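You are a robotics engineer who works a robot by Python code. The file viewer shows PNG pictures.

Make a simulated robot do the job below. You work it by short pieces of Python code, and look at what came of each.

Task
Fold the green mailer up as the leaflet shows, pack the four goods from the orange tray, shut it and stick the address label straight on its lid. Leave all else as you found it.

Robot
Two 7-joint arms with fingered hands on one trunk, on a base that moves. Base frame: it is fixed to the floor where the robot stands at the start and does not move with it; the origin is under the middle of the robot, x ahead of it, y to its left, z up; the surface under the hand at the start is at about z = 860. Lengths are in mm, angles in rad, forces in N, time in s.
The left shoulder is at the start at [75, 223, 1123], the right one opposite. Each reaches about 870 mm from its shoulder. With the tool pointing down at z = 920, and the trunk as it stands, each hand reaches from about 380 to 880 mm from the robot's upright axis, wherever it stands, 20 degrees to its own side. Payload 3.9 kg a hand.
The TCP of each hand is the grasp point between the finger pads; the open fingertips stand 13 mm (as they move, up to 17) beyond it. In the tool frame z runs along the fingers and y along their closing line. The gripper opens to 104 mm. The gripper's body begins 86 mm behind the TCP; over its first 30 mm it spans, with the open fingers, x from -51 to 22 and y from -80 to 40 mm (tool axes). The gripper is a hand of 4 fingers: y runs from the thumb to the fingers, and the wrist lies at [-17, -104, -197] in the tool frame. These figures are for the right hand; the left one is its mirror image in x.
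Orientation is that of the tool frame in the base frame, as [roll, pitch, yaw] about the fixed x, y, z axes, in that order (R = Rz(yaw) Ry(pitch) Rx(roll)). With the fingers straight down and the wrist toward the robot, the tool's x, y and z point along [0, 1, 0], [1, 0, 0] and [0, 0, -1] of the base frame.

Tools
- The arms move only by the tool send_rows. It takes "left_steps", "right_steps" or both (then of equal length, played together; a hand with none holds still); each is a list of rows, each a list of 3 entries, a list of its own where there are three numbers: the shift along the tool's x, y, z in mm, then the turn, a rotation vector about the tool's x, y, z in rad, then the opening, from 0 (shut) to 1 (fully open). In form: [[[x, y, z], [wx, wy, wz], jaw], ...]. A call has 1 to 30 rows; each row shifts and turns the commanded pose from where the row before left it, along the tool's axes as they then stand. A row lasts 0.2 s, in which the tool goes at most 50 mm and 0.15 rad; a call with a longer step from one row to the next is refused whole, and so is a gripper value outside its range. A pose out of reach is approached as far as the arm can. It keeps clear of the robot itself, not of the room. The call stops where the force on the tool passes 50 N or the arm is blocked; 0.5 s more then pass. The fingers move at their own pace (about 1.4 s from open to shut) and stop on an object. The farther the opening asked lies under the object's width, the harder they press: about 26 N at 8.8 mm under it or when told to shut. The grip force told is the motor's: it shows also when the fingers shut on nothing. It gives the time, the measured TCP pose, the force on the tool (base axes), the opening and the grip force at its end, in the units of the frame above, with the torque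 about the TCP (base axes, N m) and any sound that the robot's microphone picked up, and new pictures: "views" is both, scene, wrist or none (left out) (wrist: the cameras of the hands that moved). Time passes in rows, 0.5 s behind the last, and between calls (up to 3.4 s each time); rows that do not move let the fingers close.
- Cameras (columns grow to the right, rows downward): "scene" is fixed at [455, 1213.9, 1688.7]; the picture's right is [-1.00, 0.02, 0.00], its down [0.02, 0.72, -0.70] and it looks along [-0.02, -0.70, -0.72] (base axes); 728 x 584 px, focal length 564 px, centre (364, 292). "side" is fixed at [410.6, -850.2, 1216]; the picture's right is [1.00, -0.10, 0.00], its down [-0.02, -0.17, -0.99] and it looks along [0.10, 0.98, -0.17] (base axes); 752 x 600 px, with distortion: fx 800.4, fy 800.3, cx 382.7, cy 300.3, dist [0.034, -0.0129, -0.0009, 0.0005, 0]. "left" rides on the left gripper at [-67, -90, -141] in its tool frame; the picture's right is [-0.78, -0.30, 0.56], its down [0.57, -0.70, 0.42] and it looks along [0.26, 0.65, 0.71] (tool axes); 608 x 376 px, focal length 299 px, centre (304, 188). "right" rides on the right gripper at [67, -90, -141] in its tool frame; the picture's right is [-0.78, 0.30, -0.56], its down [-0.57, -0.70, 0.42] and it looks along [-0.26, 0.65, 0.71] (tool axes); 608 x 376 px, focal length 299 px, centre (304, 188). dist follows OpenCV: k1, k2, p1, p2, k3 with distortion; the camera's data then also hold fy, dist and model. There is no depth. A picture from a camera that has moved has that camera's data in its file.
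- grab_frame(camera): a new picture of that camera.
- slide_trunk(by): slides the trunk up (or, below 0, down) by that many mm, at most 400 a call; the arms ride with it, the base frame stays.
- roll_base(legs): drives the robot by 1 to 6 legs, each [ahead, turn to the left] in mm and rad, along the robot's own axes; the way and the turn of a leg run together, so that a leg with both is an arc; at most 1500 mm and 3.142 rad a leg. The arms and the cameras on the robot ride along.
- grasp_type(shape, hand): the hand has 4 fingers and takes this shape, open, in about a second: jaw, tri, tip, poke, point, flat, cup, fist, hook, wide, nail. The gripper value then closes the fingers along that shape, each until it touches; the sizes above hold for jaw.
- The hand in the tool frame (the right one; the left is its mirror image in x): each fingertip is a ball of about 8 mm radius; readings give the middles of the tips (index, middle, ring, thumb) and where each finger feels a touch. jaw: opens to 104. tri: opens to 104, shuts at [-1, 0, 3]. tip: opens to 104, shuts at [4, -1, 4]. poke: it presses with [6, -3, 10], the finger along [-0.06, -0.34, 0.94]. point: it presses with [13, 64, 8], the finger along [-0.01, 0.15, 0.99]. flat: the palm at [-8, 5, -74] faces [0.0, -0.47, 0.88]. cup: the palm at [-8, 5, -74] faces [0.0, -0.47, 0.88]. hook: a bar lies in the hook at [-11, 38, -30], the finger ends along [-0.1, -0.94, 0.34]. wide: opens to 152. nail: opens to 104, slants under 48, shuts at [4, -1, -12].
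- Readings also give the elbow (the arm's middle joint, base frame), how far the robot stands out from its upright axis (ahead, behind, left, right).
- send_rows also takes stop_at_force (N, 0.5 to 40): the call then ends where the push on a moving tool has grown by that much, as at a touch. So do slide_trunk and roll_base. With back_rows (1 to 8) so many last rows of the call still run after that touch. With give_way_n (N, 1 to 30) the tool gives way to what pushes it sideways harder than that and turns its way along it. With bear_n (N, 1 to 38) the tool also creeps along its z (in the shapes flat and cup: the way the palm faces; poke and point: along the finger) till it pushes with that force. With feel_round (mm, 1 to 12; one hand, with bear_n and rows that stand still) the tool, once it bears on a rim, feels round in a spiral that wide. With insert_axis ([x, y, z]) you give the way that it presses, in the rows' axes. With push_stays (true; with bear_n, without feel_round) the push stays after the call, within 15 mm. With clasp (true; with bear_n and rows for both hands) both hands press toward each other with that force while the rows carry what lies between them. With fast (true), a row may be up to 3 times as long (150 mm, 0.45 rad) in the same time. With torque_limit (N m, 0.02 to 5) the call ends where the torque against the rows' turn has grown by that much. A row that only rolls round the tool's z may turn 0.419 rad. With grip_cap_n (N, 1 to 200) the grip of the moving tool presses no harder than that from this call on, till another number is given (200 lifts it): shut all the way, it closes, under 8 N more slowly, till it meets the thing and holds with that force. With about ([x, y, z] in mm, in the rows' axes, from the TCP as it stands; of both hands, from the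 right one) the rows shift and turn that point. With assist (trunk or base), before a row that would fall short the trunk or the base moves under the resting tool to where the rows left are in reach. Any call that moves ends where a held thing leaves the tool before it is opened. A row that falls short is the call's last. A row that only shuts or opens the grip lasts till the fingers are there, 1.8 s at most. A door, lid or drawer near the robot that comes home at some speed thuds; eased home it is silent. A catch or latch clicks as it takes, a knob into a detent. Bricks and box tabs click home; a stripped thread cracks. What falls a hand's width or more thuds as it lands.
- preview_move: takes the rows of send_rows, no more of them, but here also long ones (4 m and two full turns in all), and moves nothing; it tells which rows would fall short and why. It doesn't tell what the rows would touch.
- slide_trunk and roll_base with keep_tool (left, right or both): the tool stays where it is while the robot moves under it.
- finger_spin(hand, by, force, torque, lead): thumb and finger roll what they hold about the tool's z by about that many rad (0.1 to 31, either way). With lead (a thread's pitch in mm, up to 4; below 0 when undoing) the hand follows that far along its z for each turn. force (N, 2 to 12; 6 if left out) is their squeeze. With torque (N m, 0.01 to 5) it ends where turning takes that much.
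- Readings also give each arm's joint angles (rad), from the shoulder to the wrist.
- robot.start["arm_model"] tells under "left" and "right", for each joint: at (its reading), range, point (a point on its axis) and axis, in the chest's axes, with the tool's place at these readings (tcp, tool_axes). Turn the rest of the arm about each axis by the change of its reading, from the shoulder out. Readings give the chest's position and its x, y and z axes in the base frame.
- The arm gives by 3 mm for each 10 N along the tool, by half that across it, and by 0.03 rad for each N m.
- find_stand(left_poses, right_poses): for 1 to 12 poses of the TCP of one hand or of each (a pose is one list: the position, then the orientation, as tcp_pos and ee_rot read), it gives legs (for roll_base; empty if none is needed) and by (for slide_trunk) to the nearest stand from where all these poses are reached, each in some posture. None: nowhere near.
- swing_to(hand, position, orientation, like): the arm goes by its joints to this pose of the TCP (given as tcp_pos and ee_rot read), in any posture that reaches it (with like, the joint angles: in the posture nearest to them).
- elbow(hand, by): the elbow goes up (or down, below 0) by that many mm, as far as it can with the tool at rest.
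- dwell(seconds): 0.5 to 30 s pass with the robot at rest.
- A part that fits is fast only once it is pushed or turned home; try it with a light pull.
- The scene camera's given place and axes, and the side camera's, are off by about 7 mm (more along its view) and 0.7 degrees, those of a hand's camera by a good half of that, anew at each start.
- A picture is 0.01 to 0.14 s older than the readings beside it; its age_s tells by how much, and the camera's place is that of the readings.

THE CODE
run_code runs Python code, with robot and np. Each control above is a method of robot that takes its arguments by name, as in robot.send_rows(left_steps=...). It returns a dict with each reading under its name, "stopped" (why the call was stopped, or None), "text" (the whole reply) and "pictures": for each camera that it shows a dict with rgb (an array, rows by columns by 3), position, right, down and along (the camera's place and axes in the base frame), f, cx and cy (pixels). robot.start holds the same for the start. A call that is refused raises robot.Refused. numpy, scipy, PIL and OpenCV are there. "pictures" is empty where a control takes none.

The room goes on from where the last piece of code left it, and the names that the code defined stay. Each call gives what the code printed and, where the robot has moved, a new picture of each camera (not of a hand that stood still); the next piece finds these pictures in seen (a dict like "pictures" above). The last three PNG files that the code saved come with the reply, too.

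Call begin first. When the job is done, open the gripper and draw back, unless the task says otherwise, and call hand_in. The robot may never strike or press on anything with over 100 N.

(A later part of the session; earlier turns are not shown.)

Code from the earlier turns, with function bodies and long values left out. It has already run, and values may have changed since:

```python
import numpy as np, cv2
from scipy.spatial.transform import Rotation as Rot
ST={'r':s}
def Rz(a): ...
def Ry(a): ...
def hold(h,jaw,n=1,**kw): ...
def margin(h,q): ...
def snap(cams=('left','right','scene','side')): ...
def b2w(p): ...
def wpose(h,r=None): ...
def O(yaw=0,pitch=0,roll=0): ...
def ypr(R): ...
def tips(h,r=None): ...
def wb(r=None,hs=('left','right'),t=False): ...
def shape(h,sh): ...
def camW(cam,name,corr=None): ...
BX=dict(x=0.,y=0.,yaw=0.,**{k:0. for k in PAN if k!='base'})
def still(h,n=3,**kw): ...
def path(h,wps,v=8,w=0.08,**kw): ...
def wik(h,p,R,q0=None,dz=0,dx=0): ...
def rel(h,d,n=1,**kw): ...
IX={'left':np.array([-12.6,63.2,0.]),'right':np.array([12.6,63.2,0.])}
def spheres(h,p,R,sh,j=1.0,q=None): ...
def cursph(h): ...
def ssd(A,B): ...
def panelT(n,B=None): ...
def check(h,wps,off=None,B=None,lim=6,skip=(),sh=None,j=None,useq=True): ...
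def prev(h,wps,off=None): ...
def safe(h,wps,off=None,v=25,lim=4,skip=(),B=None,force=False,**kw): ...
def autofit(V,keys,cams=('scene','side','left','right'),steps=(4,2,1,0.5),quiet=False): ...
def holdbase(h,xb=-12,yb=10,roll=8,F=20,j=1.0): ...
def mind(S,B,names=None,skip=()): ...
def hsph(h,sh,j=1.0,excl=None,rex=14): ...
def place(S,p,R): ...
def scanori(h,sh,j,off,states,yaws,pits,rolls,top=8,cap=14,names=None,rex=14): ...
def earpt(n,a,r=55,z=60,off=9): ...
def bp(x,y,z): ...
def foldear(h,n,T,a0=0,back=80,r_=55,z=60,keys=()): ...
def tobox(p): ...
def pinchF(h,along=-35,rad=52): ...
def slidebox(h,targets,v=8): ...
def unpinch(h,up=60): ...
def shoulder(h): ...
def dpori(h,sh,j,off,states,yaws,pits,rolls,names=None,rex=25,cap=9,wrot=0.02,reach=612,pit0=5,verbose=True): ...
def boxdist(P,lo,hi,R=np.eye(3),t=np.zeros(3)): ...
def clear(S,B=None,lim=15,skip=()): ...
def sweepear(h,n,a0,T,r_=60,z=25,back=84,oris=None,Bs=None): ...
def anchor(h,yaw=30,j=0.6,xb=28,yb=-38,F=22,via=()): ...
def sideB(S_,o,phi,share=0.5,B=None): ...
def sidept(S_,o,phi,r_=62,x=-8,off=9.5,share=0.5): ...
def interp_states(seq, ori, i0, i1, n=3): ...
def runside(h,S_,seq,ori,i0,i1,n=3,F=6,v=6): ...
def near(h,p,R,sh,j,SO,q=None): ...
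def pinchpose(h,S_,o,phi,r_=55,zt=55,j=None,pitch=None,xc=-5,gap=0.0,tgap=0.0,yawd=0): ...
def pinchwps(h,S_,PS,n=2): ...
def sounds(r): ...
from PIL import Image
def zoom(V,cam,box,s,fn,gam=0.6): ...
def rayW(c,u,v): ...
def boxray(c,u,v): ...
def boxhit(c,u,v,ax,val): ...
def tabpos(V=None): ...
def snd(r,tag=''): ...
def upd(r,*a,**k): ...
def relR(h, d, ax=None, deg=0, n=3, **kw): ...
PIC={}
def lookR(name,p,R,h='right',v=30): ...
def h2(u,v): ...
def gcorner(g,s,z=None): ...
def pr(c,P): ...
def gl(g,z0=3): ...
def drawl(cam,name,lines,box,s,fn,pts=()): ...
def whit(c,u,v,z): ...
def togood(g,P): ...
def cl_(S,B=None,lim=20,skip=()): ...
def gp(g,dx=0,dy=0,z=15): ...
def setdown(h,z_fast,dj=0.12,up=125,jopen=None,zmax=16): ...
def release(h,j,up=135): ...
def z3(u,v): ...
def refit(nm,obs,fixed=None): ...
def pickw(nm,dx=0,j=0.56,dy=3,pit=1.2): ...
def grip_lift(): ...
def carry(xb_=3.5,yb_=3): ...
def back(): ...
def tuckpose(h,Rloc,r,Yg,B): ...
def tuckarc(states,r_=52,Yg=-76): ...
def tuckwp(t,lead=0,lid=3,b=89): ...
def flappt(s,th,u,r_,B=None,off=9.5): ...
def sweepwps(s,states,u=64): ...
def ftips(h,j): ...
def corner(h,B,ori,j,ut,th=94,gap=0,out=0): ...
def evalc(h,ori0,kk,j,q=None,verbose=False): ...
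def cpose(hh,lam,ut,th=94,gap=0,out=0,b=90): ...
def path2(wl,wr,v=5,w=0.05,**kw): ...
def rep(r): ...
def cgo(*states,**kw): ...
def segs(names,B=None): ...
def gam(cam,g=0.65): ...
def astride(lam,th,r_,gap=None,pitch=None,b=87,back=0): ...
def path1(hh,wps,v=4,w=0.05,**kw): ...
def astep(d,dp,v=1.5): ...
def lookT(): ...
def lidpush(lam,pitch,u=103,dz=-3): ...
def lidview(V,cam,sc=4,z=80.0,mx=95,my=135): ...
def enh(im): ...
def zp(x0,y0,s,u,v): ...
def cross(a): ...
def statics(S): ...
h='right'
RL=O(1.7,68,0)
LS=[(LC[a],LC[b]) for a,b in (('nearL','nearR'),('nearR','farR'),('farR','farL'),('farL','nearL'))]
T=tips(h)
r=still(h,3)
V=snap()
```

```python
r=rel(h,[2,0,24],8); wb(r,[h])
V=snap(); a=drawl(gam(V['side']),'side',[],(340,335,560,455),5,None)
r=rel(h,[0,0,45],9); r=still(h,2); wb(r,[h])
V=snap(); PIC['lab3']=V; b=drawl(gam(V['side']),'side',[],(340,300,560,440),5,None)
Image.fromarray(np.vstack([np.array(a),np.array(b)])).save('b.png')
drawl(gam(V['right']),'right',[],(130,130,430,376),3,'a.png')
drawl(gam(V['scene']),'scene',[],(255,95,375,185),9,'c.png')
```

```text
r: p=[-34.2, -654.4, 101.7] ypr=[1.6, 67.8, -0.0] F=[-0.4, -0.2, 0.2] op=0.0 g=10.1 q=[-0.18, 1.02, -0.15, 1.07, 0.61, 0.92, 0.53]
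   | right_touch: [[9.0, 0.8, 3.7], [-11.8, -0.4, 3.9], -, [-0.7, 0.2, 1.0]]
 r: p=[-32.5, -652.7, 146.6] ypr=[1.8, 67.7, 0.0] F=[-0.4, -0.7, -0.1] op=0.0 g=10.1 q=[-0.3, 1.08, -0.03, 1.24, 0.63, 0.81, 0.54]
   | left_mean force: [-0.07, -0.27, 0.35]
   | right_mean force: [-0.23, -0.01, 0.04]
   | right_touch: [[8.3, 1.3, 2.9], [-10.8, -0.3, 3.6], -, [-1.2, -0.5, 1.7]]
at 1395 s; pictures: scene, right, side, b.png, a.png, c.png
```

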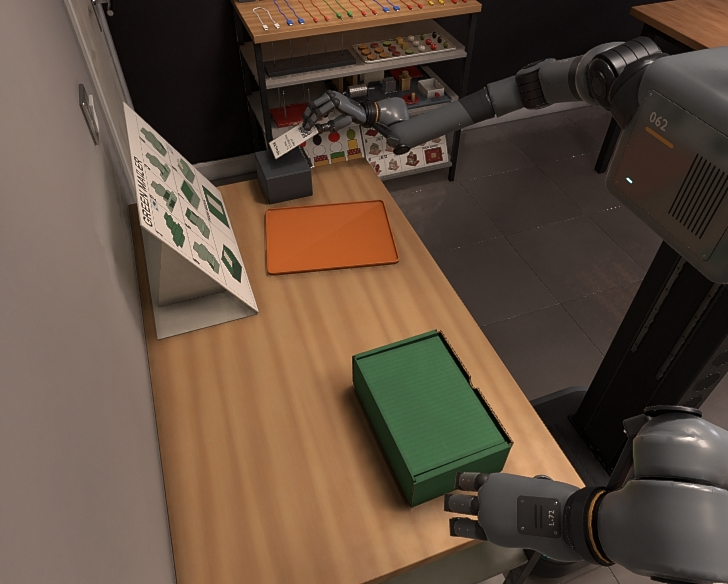

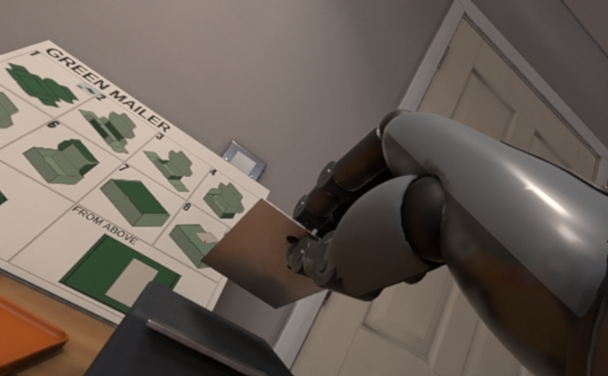

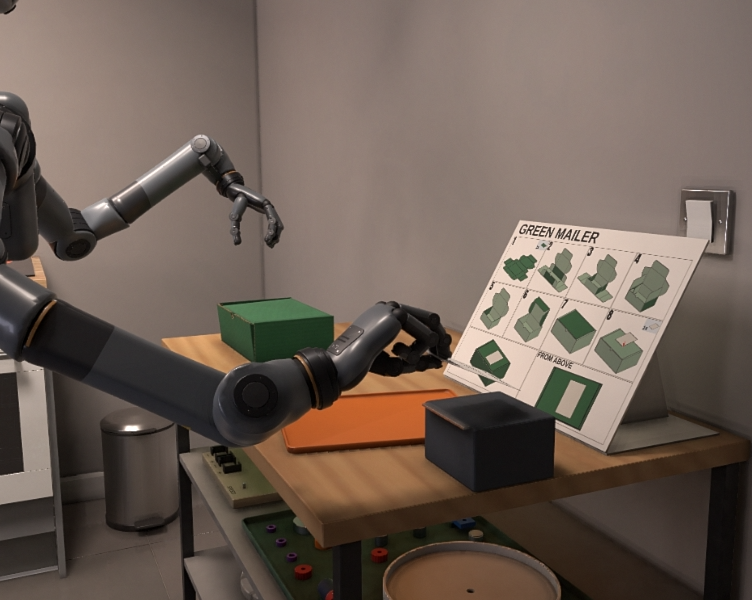

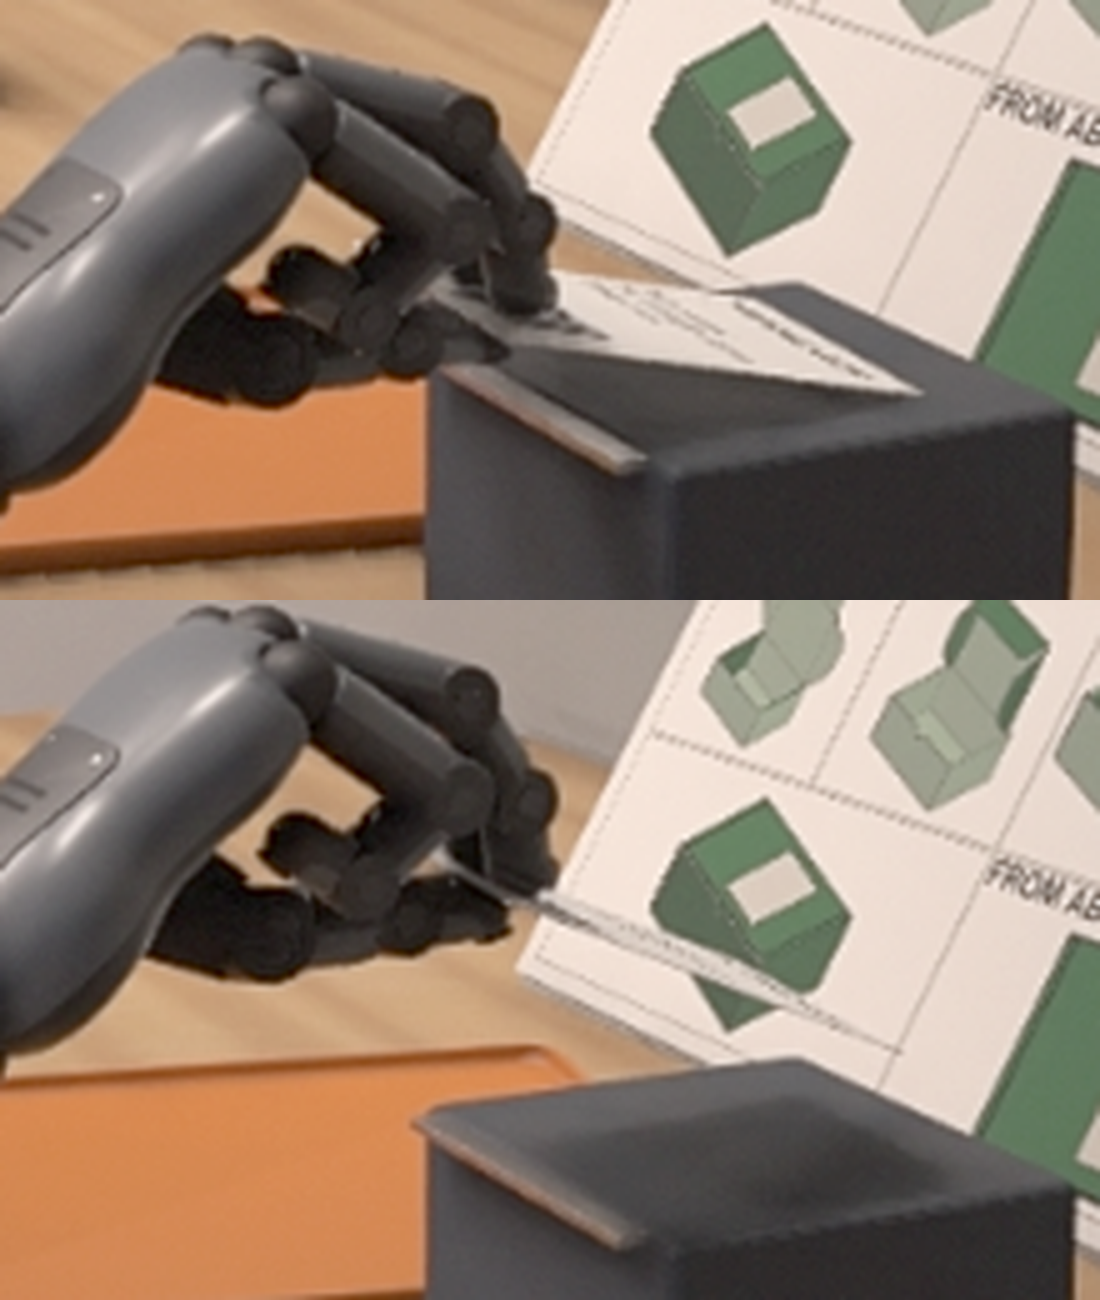

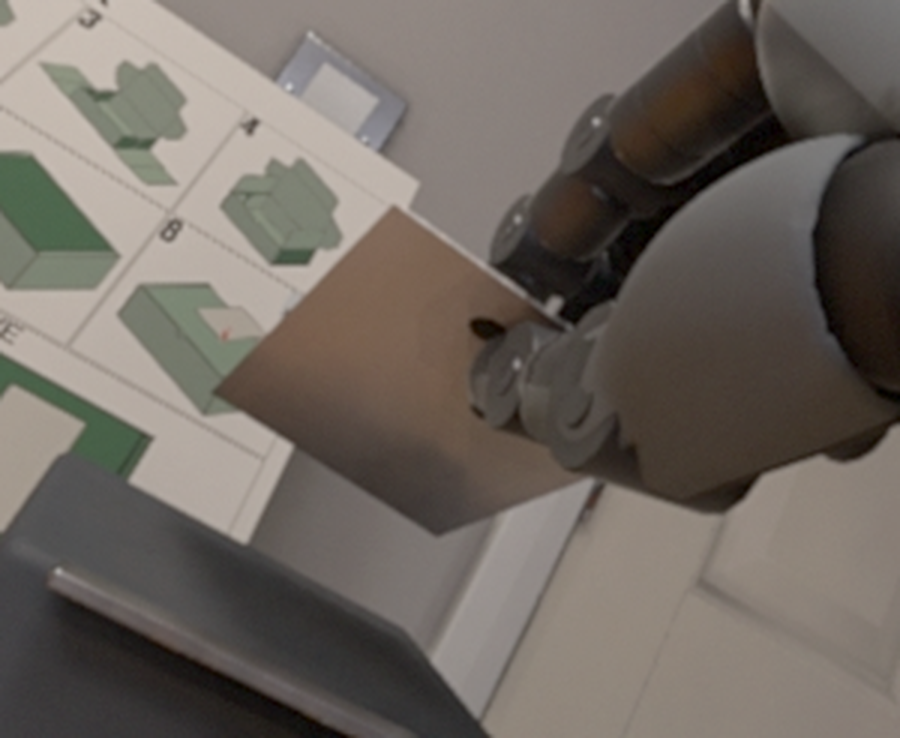

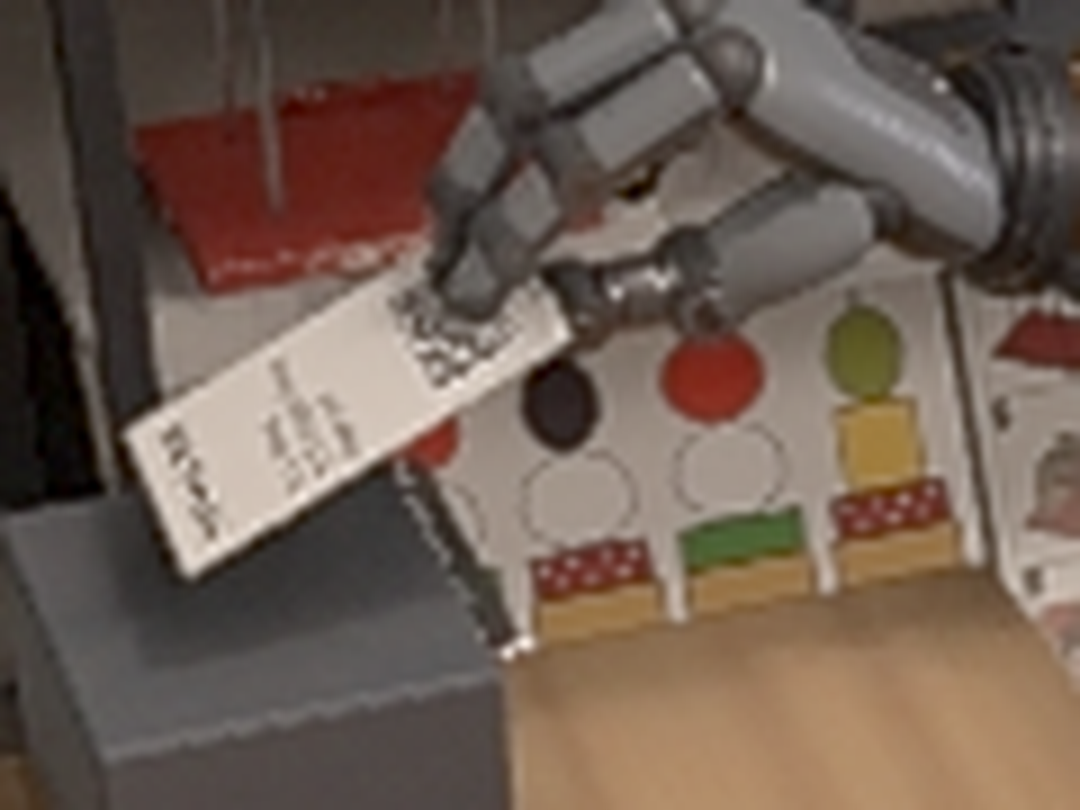

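```python
from scipy.optimize import least_squares
LW,LL=76.0,116.0
LCOR={'nearL':(0,LW/2),'nearR':(0,-LW/2),'farL':(LL,LW/2),'farR':(LL,-LW/2)}
def labT(x):  # label pose in the tool frame: origin = middle of the near edge; columns: length, left, up
    Rl=Rot.from_rotvec(x[3:]).as_matrix()@np.array([[0,1,0],[0,0,1],[1,0,0.]]); return x[:3],Rl
def labW(x,p,R):
    o,Rl=labT(x); return {k:p+R@(o+Rl@np.array([a,b,0])) for k,(a,b) in LCOR.items()}
def labfit(obs,p,R,x0=None,wp=1.0):
    def f(x):
        C=labW(x,p,R); o,Rl=labT(x)
        res=[w*(pr(c,C[k])-np.array(uv)) for c,k,uv,w in obs]
        return np.concatenate(res+[[wp*(Rl[:,2]@(np.array([-1,0.3,3])-o))],[x[5]*20]])
    s=least_squares(f,np.array([0,0,-15,0,0,0.]) if x0 is None else x0); return s.x,np.round(s.fun,1)
cr_=camW(V['right'],'right'); p,R=wpose(h)
xL,res=labfit([(cr_,'nearL',zp(130,130,3,395,205),1),(cr_,'farL',zp(130,130,3,215,393),1),(cr_,'farR',zp(130,130,3,438,535),1)],p,R)
print(xL[:3],np.degrees(xL[3:]),res); C=labW(xL,p,R); print({k:np.round(v,1) for k,v in C.items()})
def labpose(x,cx=1.0,cy=-19.3,tilt=None,h_=3.0,dyaw=0):
    "TCP pose that puts the far edge h_ above its place on the lid"
    o,Rl=labT(x); Rb=panelT('base')[0]; t=np.radians(23 if tilt is None else tilt)
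    Rw=Rb@Rz(np.radians(dyaw))@Ry(t); far=bp(cx+LL/2,cy,80.6+h_); R=Rw@Rl.T
    return far-Rw[:,0]*LL-R@o,R
pL,RLb=labpose(xL,h_=25); print(pL,ypr(RLb))
wpsB=[(np.array([-20,-520,190.]),RL),(np.array([0,-330,200.]),O(3,68,0)),(np.array([-20,-120,190.]),RLb),(pL+np.array([0,0,20]),RLb),(pL,RLb)]
print(check(h,wpsB,lim=25)); 
for k in range(1,6): print(prev(h,wpsB[:k]))
```

```text
[ -2.15   0.55 -12.93] [ 1.57 -2.61  3.37] [ 0.  -0.  -0.   0.3 -0.  -0.3  0.1  1.2]
{'nearL': array([ -42.9, -617.3,  153.4]), 'nearR': array([ -45.5, -693.2,  150.6]), 'farL': array([  63.1, -619.2,  106.4]), 'farR': array([  60.5, -695.1,  103.6])}
[-37.78  56.32 145.6 ] [10.83 68.4  -5.79]
check right: other arm 203, ik 0.001, margin 0.03, q_end [-0.5, -0.32, -0.77, 1.99, 0.76, 0.28, -1.39] {}
({}, 203.18430676582435, np.float64(0.000994226207498862))
True
True
True
True
True
at 1395 s; pictures: scene, side
```

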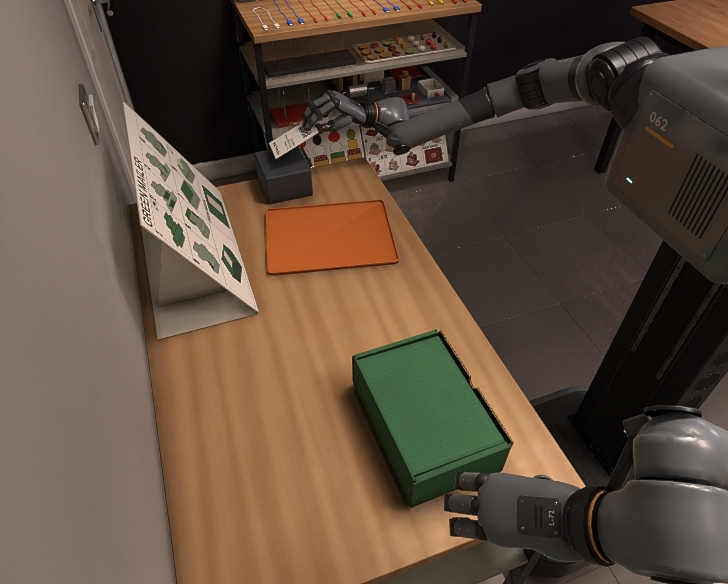

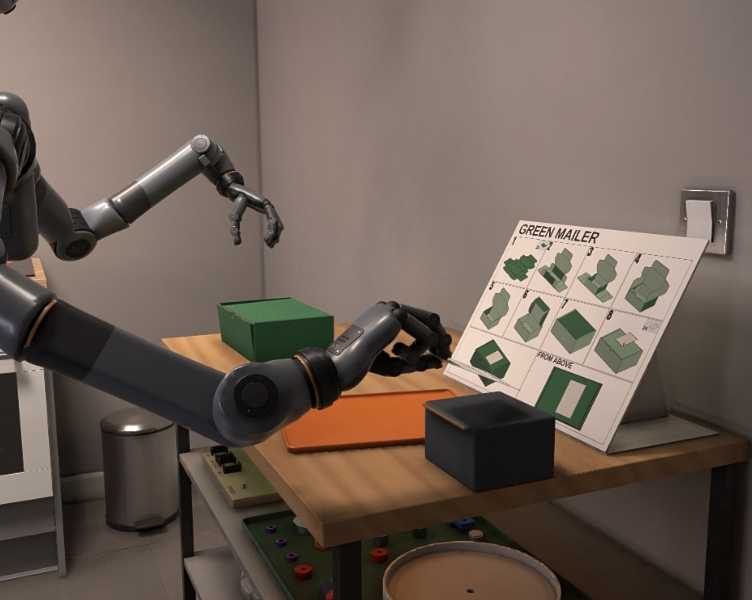

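```python
r=path(h,wpsB[:3],v=18,w=0.08); wb(r,[h]); print(b2w(r['right_elbow']))
r=upd(robot.elbow(hand='right',by=50)); wb(r,[h]); print(b2w(r['right_elbow']))
r=safe(h,wpsB[3:4],v=15,lim=20); r=still(h,2); wb(r,[h]); print(b2w(r['right_elbow']))
V=snap(); PIC['lab4']=V
```

```text
r: p=[-19.1, -119.9, 188.6] ypr=[10.0, 68.5, -5.2] F=[0.3, -0.4, 0.1] op=0.0 g=9.8 q=[-0.17, 0.63, -0.46, 2.39, 2.03, 0.63, -1.77]
   | right_touch: [[7.2, 1.2, 2.9], [-11.0, 0.3, 3.1], -, [-0.9, -1.2, 3.3]]
[-501.72 -387.31  144.3 ]
 r: p=[-18.5, -119.8, 189.0] ypr=[9.9, 68.5, -5.2] F=[-0.9, 0.3, 0.4] op=0.0 g=10.0 q=[0.04, 0.9, -0.66, 2.4, 2.05, 0.92, -1.59]
   | right_touch: [[7.0, 1.6, 2.9], [-11.3, 0.2, 3.4], -, [-1.6, -0.2, 2.1]]
[-444.92 -444.04  194.9 ]
check right: other arm 204, ik 0.000, margin 0.12, q_end [0.22, 0.37, -1.01, 2.13, 1.83, 1.06, -1.83] {}
 r: p=[-39.5, 54.8, 165.4] ypr=[10.6, 68.4, -5.5] F=[-1.2, 1.0, 1.2] op=0.0 g=9.4 q=[0.22, 0.38, -1.01, 2.13, 1.83, 1.06, -1.82]
   | left_mean force: [-0.12, -0.39, -0.08]
   | right_mean force: [0.31, 0.26, 0.02]
   | right_touch: [[8.3, 1.3, 2.1], [-10.9, -0.2, 2.0], -, [-1.0, 0.4, 2.5]]
[-398.24 -306.85  117.6 ]
at 1407 s; pictures: scene, right, side
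```

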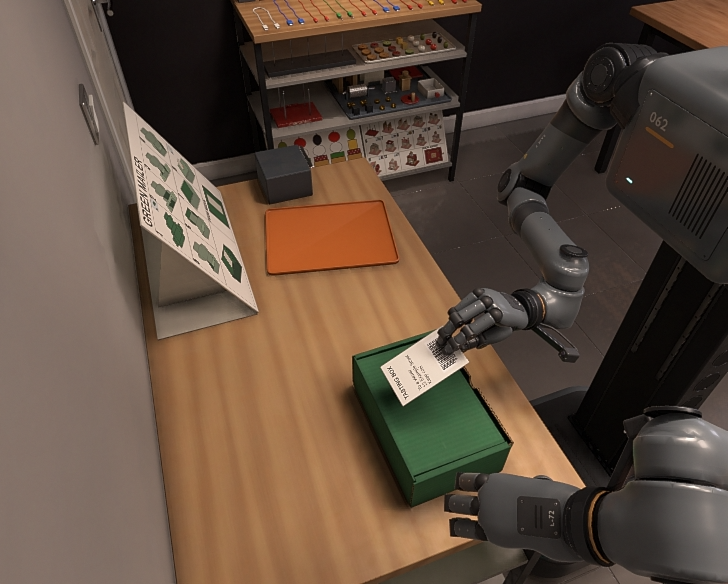

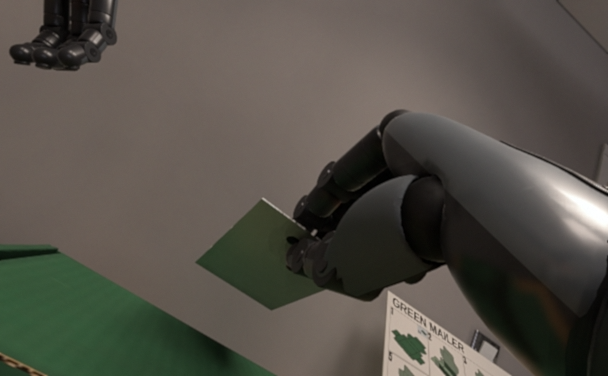

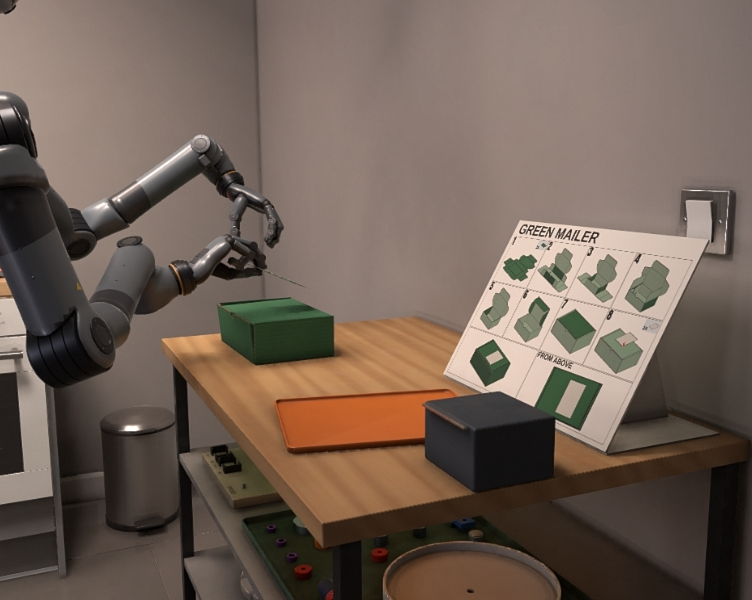

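```python
r=shape('left','point'); r=hold('left',1.0,1)
V=snap(); PIC['lab4']=V
p,R=wpose(h); C=labW(xL,p,R)
def lsegs(C): return [(C[a],C[b]) for a,b in (('nearL','nearR'),('nearR','farR'),('farR','farL'),('farL','nearL'))]
L=segs(['lid','sL','sR'])+lsegs(C)
drawl(gam(V['left'],0.8),'left',L,(330,30,608,350),4,'a.png')
drawl(gam(V['right']),'right',L,(170,170,350,330),6,'b.png')
drawl(gam(V['scene'],0.8),'scene',L,(345,315,525,505),6,'c.png')
```

```text
at 1409 s; pictures: scene, left, side, a.png, b.png, c.png
```

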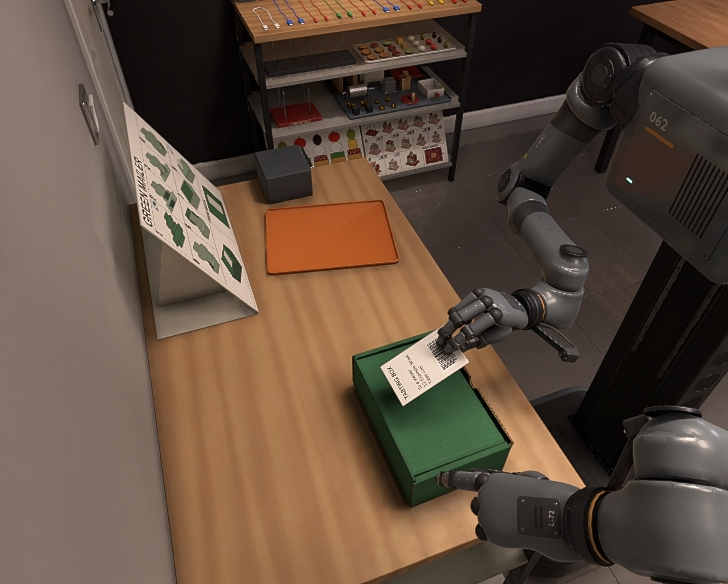

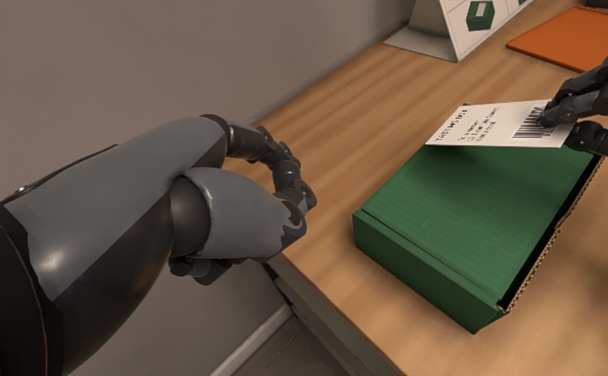

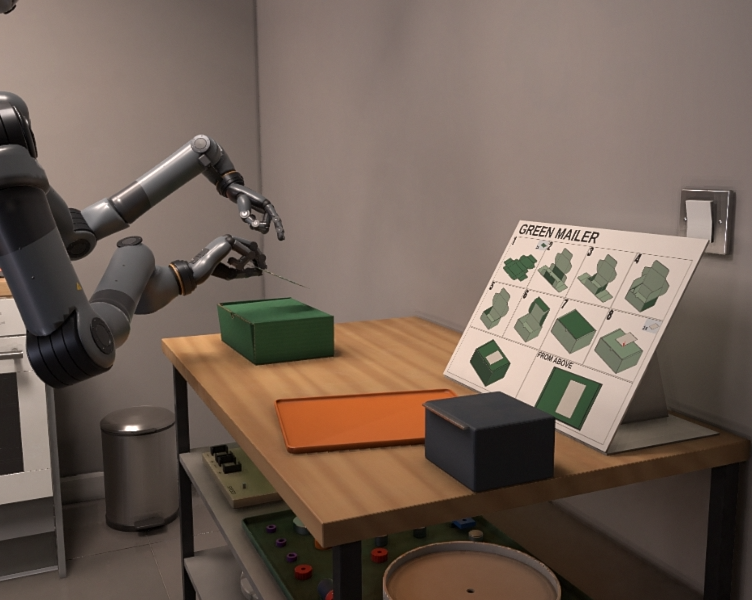

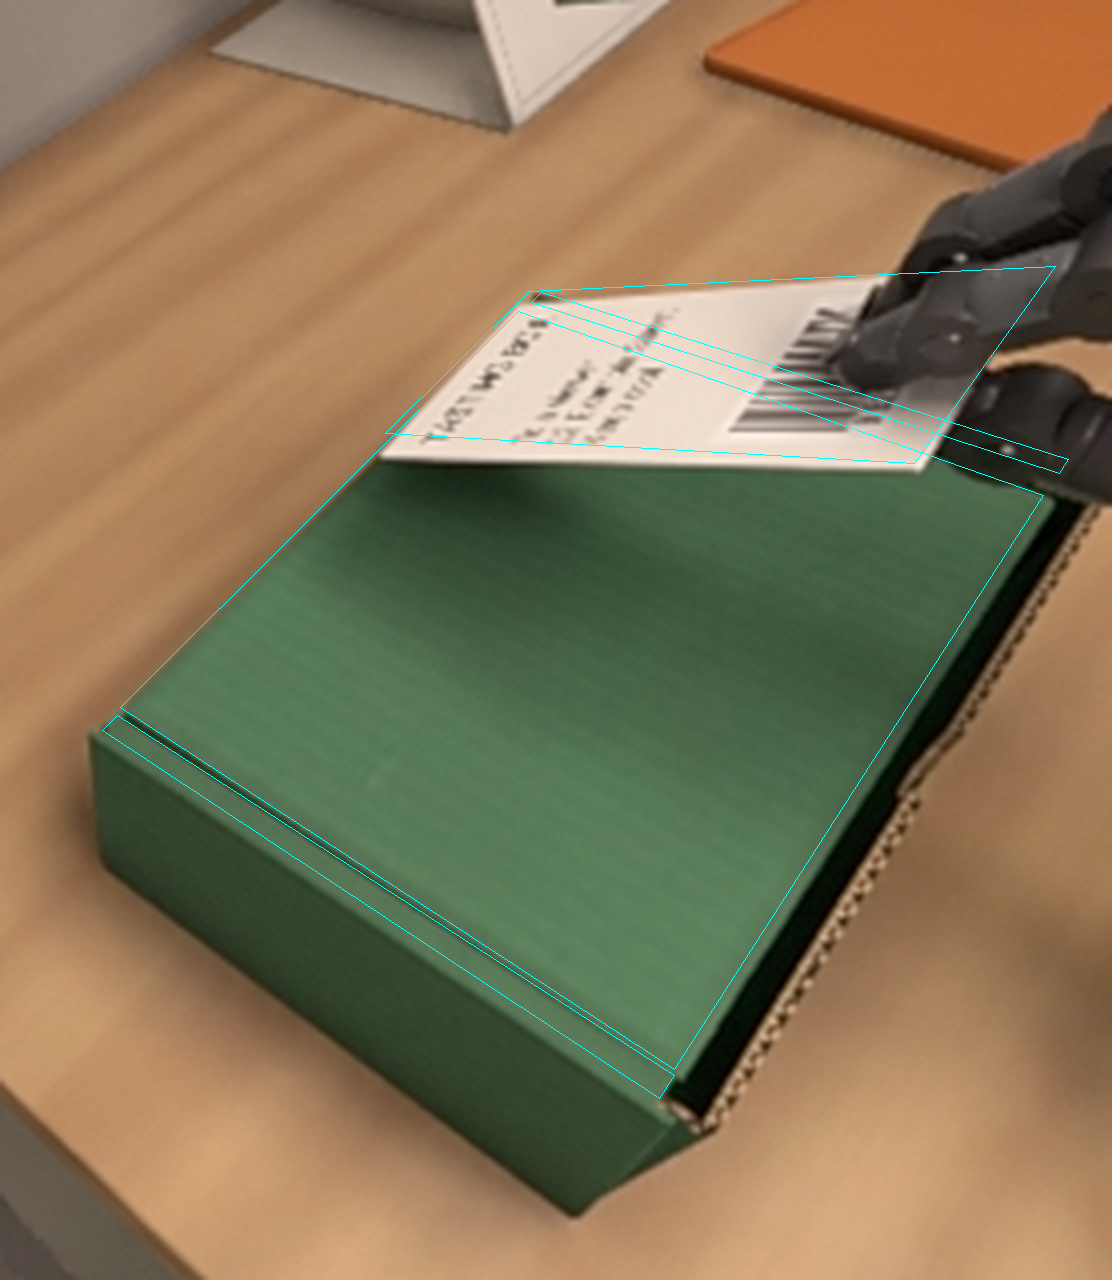

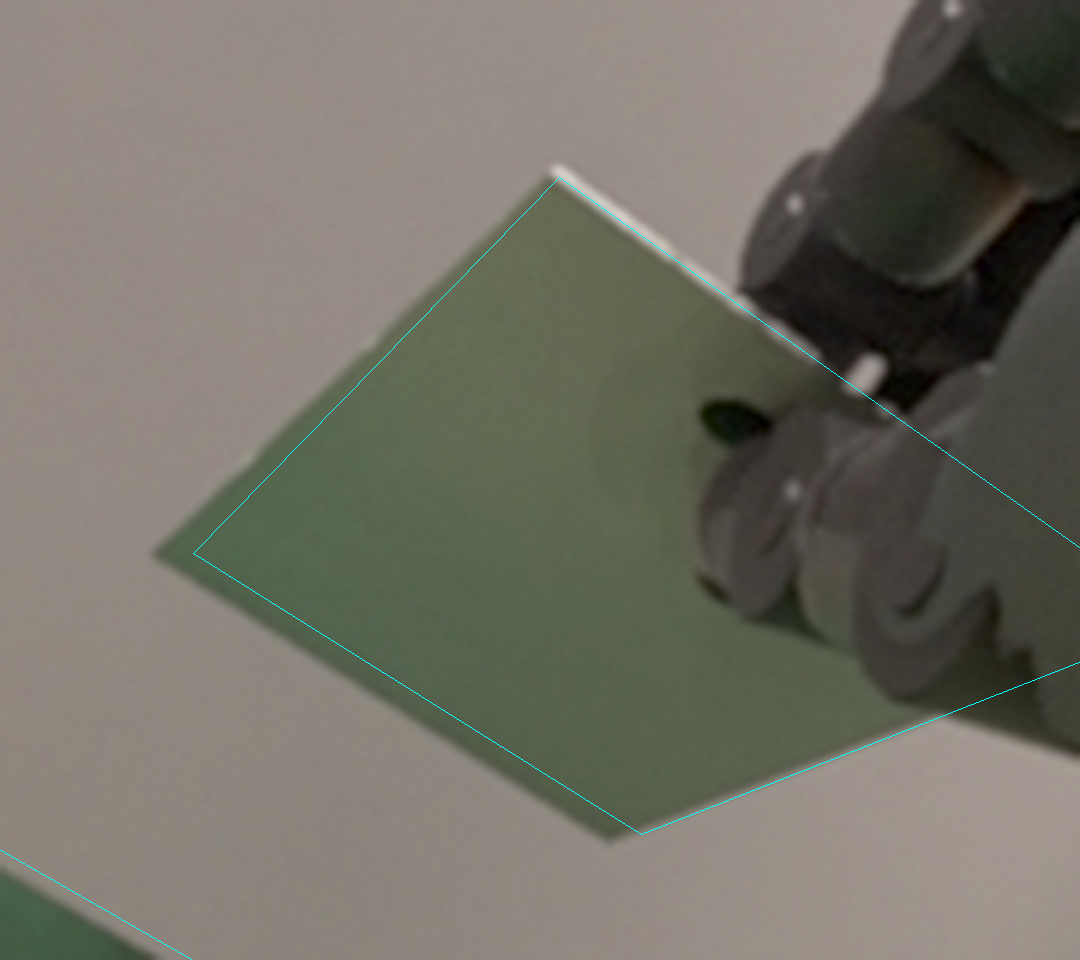

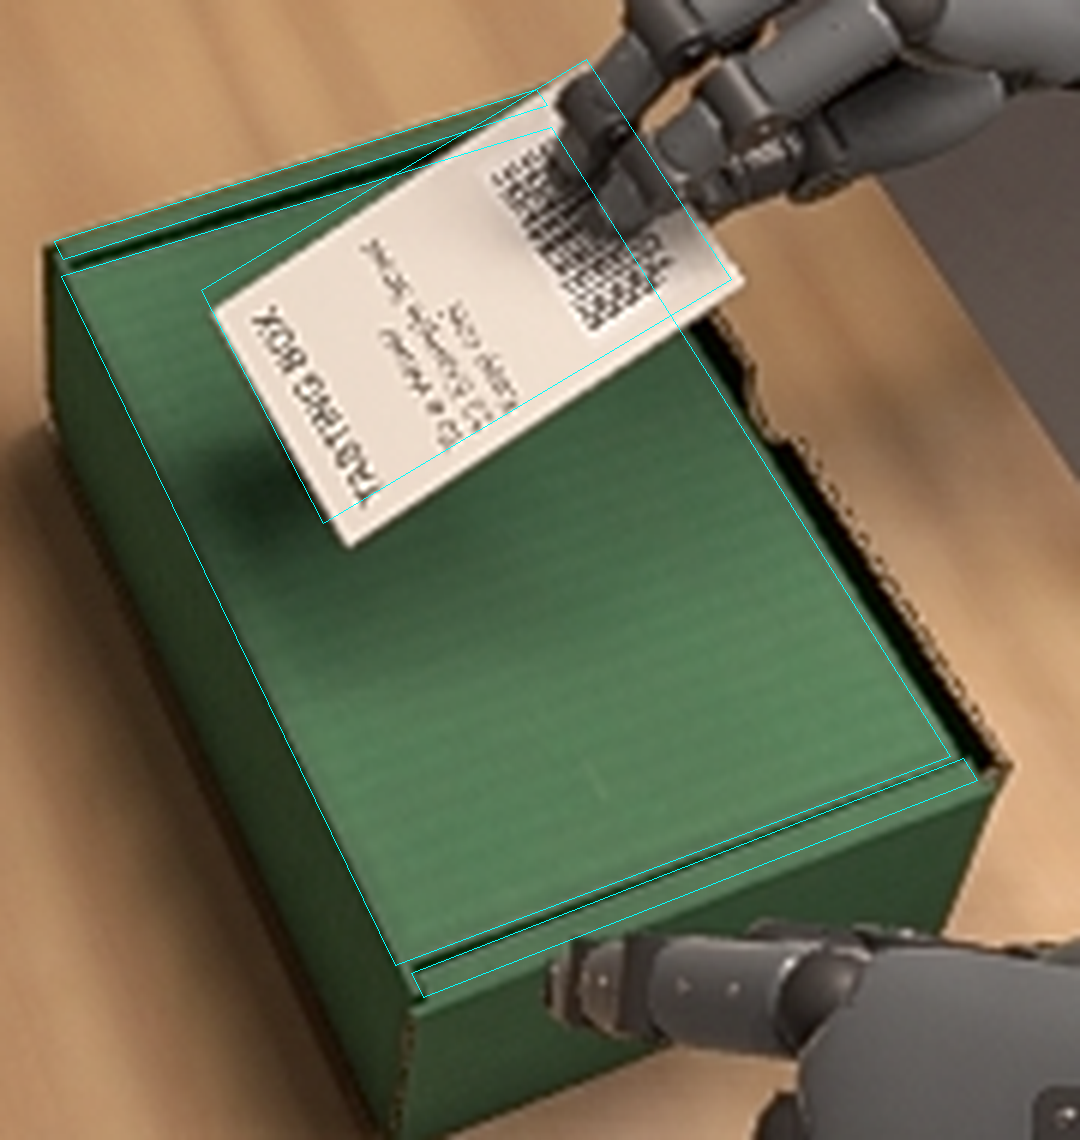

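```python
cr_,cl2,cn_=camW(V['right'],'right'),camW(V['left'],'left'),camW(V['scene'],'scene')
obs=[(cr_,'nearL',zp(170,170,6,553,172),.5),(cr_,'farL',zp(170,170,6,152,553),.5),(cr_,'farR',zp(170,170,6,610,842),.5),
     (cn_,'farR',zp(345,315,6,210,314),1.5),(cn_,'farL',zp(345,315,6,349,549),1.5),(cn_,'nearL',zp(345,315,6,746,280),1.5),
     (cl2,'farL',zp(330,30,4,378,459),1),(cl2,'nearL',zp(330,30,4,921,471),1),(cl2,'farR',zp(330,30,4,520,303),1)]
def lrep(x,p,R):
    C={k:tobox(v) for k,v in labW(x,p,R).items()}
    e=C['farL']-C['farR']; l=C['farL']-C['nearL']
    print('far mid',np.round((C['farL']+C['farR'])/2,1),'yaw(far edge)',round(np.degrees(np.arctan2(-e[0],e[1])),2),'yaw(long)',round(np.degrees(np.arctan2(l[1],l[0])),2),'roll',round(np.degrees(np.arcsin(e[2]/LW)),1),'tilt',round(np.degrees(np.arcsin(-l[2]/LL)),1))
for name,ob in (('right',obs[:3]),('scene+left',obs[3:]),('all',obs)):
    x,res=labfit(ob,p,R,xL,wp=0.5); print(name,x[:3],np.degrees(x[3:]),res); lrep(x,p,R)
xL=x
pL,RLb=labpose(xL,h_=10); print(pL,ypr(RLb))
r=safe(h,[(pL,RLb)],v=5,lim=8); r=still(h,2); wb(r,[h])
V=snap(); p,R=wpose(h); C=labW(xL,p,R); lrep(xL,p,R)
TG={k:bp(1+a-LL/2,-19.3+b,80.5) for k,(a,b) in LCOR.items()}
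L=lsegs(C)+lsegs(TG)
drawl(gam(V['left'],0.8),'left',L,(400,80,608,260),5,'a.png')
drawl(gam(V['right']),'right',L,(170,170,350,330),5,'b.png')
drawl(gam(V['scene'],0.8),'scene',L,(345,315,495,445),7,'c.png')
```

```text
right [ -1.27   0.85 -12.88] [ 3.21 -0.9   2.15] [ 0.1 -0.1  0.1  0.5 -0.1 -0.5  0.2  0.7]
far mid [ 55.9 -16.3 122.5] yaw(far edge) 2.13 yaw(long) 1.96 roll -0.4 tilt 24.7
scene+left [  0.92   2.87 -13.55] [ 3.46 -0.52  1.09] [ 0.3 -0.3 -0.4 -0.6 -0.2  0.9  0.8  0.1  0.3 -0.  -1.2  0.5 -0.8  0.4]
far mid [ 55.6 -13.4 124.1] yaw(far edge) 2.9 yaw(long) 2.33 roll -1.2 tilt 24.9
all [ -0.51   1.24 -13.22] [ 3.34 -0.47  1.4 ] [-0.3 -0.6 -0.8  0.1 -0.7 -1.3 -0.1 -0.4 -1.  -1.1 -1.   0.5  1.4  0.2  0.5  0.3 -0.7  1.   0.   0.5]
far mid [ 55.5 -14.8 122.7] yaw(far edge) 2.82 yaw(long) 2.4 roll -0.9 tilt 24.8
[-37.37  54.22 130.3 ] [ 5.86 70.3  -3.36]
check right: other arm 206, ik 0.000, margin 0.42, q_end [0.21, 0.34, -1.06, 2.0, 1.68, 1.12, -1.68] {}
 r: p=[-36.4, 54.1, 131.4] ypr=[6.6, 70.4, -4.1] F=[-0.3, 0.2, -0.3] op=0.0 g=9.6 q=[0.22, 0.34, -1.07, 1.99, 1.69, 1.13, -1.68]
   | left_mean force: [-0.1, 0.26, 0.03]
   | right_mean force: [0.15, 0.31, 0.0]
   | right_touch: [[8.2, 0.9, 2.7], [-11.2, 0.0, 2.8], -, [-1.0, 0.1, 2.5]]
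far mid [ 60.1 -19.6  91.9] yaw(far edge) -0.0 yaw(long) -0.11 roll -0.2 tilt 22.9
at 1412 s; pictures: scene, right, side, a.png, b.png, c.png
```

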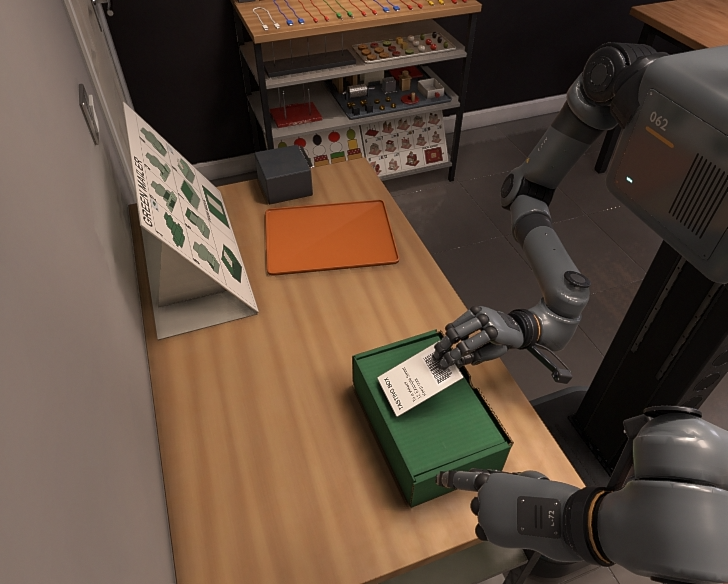

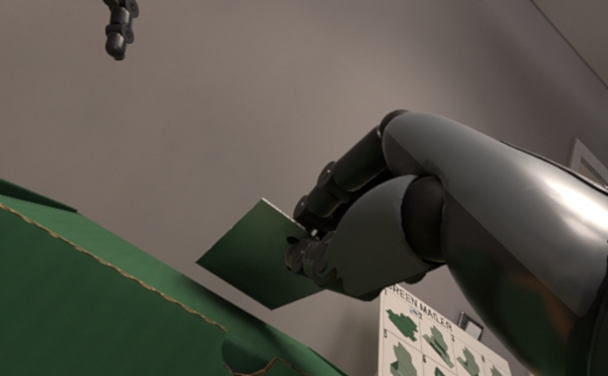

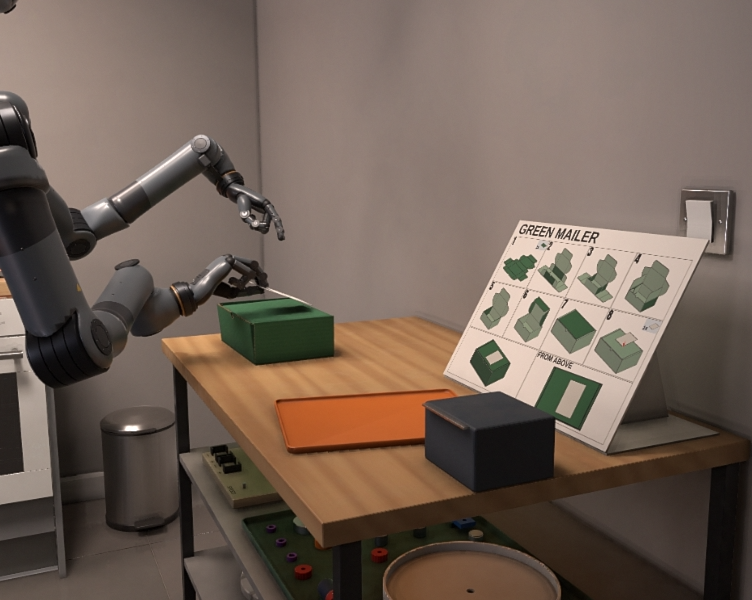

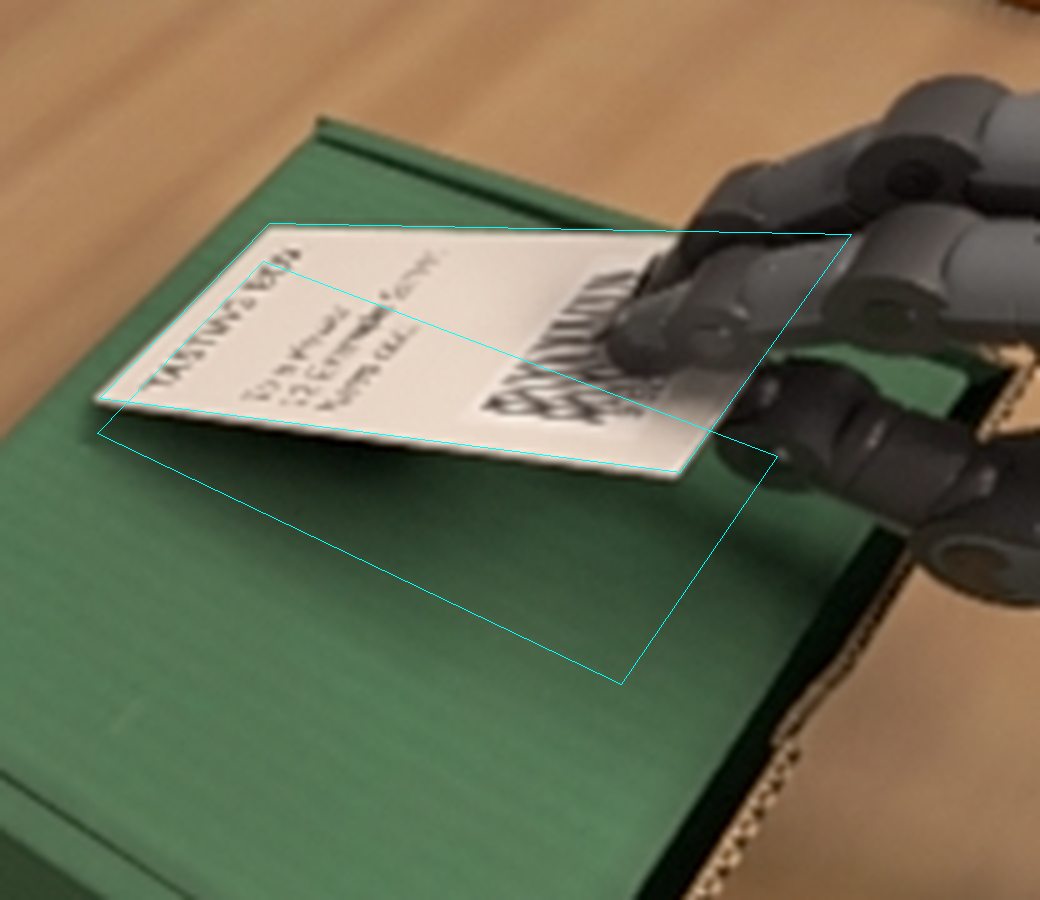

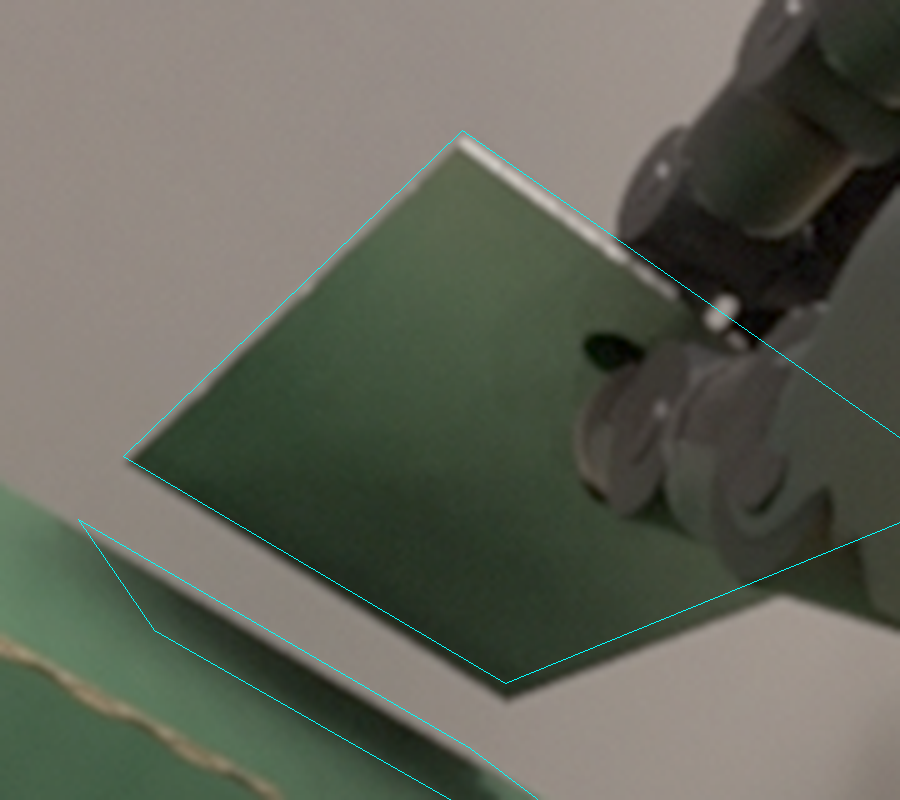

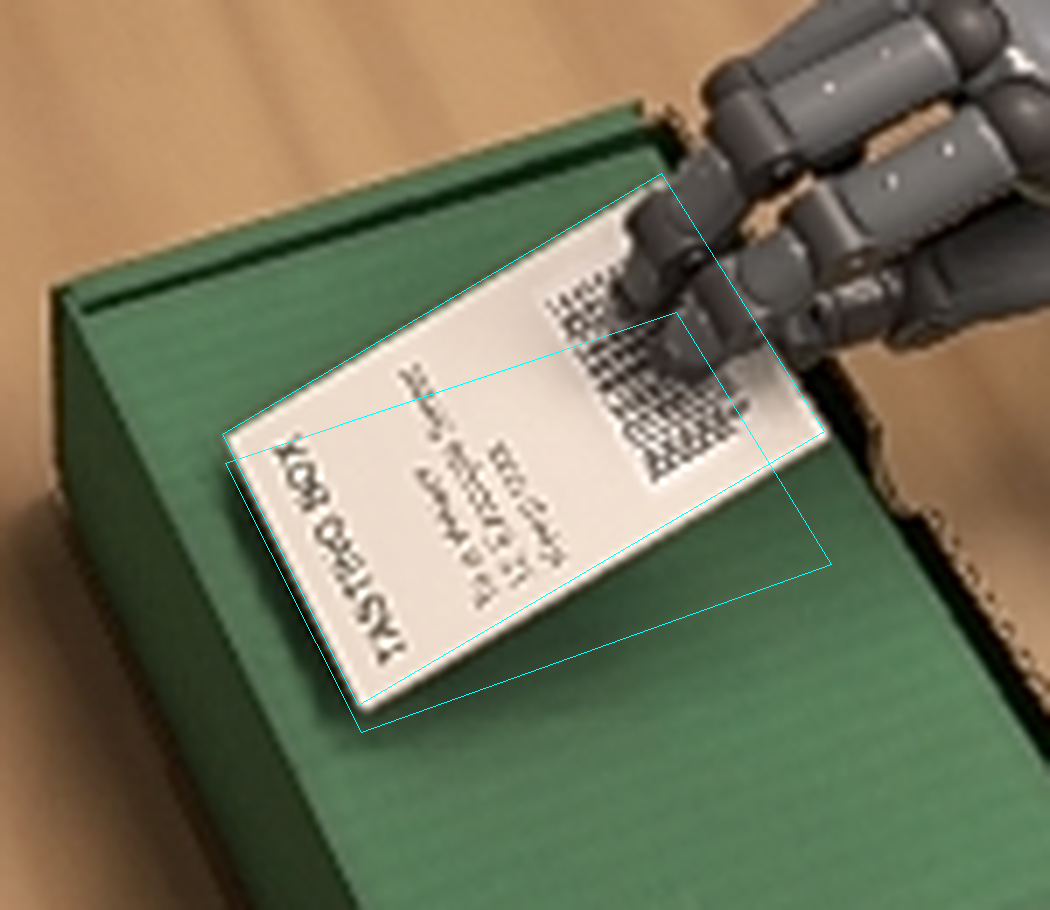

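```python
r=rel(h,[-0.7,0,-11],8); r=still(h,2); wb(r,[h])
V=snap(); p,R=wpose(h); C=labW(xL,p,R); lrep(xL,p,R)
print([cl_(spheres(h,p,R,'jaw',j),None,20) for j in (0,0.12)])
L=lsegs(TG)
drawl(gam(V['left'],0.8),'left',L,(400,80,608,260),5,'a.png')
drawl(gam(V['right']),'right',[],(120,170,400,376),4,'b.png')
drawl(gam(V['scene'],0.8),'scene',L,(345,315,495,445),7,'c.png')
pin=bp(47,-19.3,94); SO=cursph('right')
for o in ((-45,0,-20),(-60,5,-10),(-40,10,-35),(-70,10,0),(-55,15,-15)):
    Rp=O(*o); pp=pin-Rp@IX['left']; q,e=wik('left',pp,Rp,np.array(ST['r']['left_joint angles'])); S=spheres('left',pp,Rp,'point',1,q)
    print(o,round(e,3),round(margin('left',q),2),q,round(ssd(S,SO)),round(mind(S[np.linalg.norm(S[:,:3]-pin,axis=1)>25],BX)))
```

```text
r: p=[-37.4, 54.3, 121.5] ypr=[6.5, 70.3, -4.1] F=[-0.1, -0.7, -0.1] op=0.0 g=10.1 q=[0.22, 0.34, -1.08, 1.96, 1.66, 1.13, -1.65]
   | left_mean force: [-0.35, 0.13, -0.19]
   | right_mean force: [0.12, 0.29, 0.2]
   | right_touch: [[8.1, 1.1, 2.9], [-11.0, 0.0, 3.0], -, [-1.6, -0.2, 3.2]]
far mid [ 59.1 -19.4  81.9] yaw(far edge) -0.06 yaw(long) -0.17 roll -0.2 tilt 22.9
[{'F': 18}, {'F': 17}]
(-45, 0, -20) 0.0 0.61 [ 0.46  0.54 -0.31  1.78  1.14 -1.4  -0.07] 40 15
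(-60, 5, -10) 0.0 0.63 [ 0.5   0.55 -0.32  1.72  1.2  -1.38 -0.42] 49 19
(-40, 10, -35) 0.0 0.69 [ 0.34  0.44 -0.16  1.7   1.32 -1.32 -0.18] 44 -5
(-70, 10, 0) 0.0 0.69 [ 0.47  0.55 -0.3   1.72  1.23 -1.32 -0.69] 51 20
(-55, 15, -15) 0.0 0.73 [ 0.38  0.49 -0.21  1.73  1.27 -1.28 -0.48] 48 8
at 1414 s; pictures: scene, right, side, a.png, b.png, c.png
```

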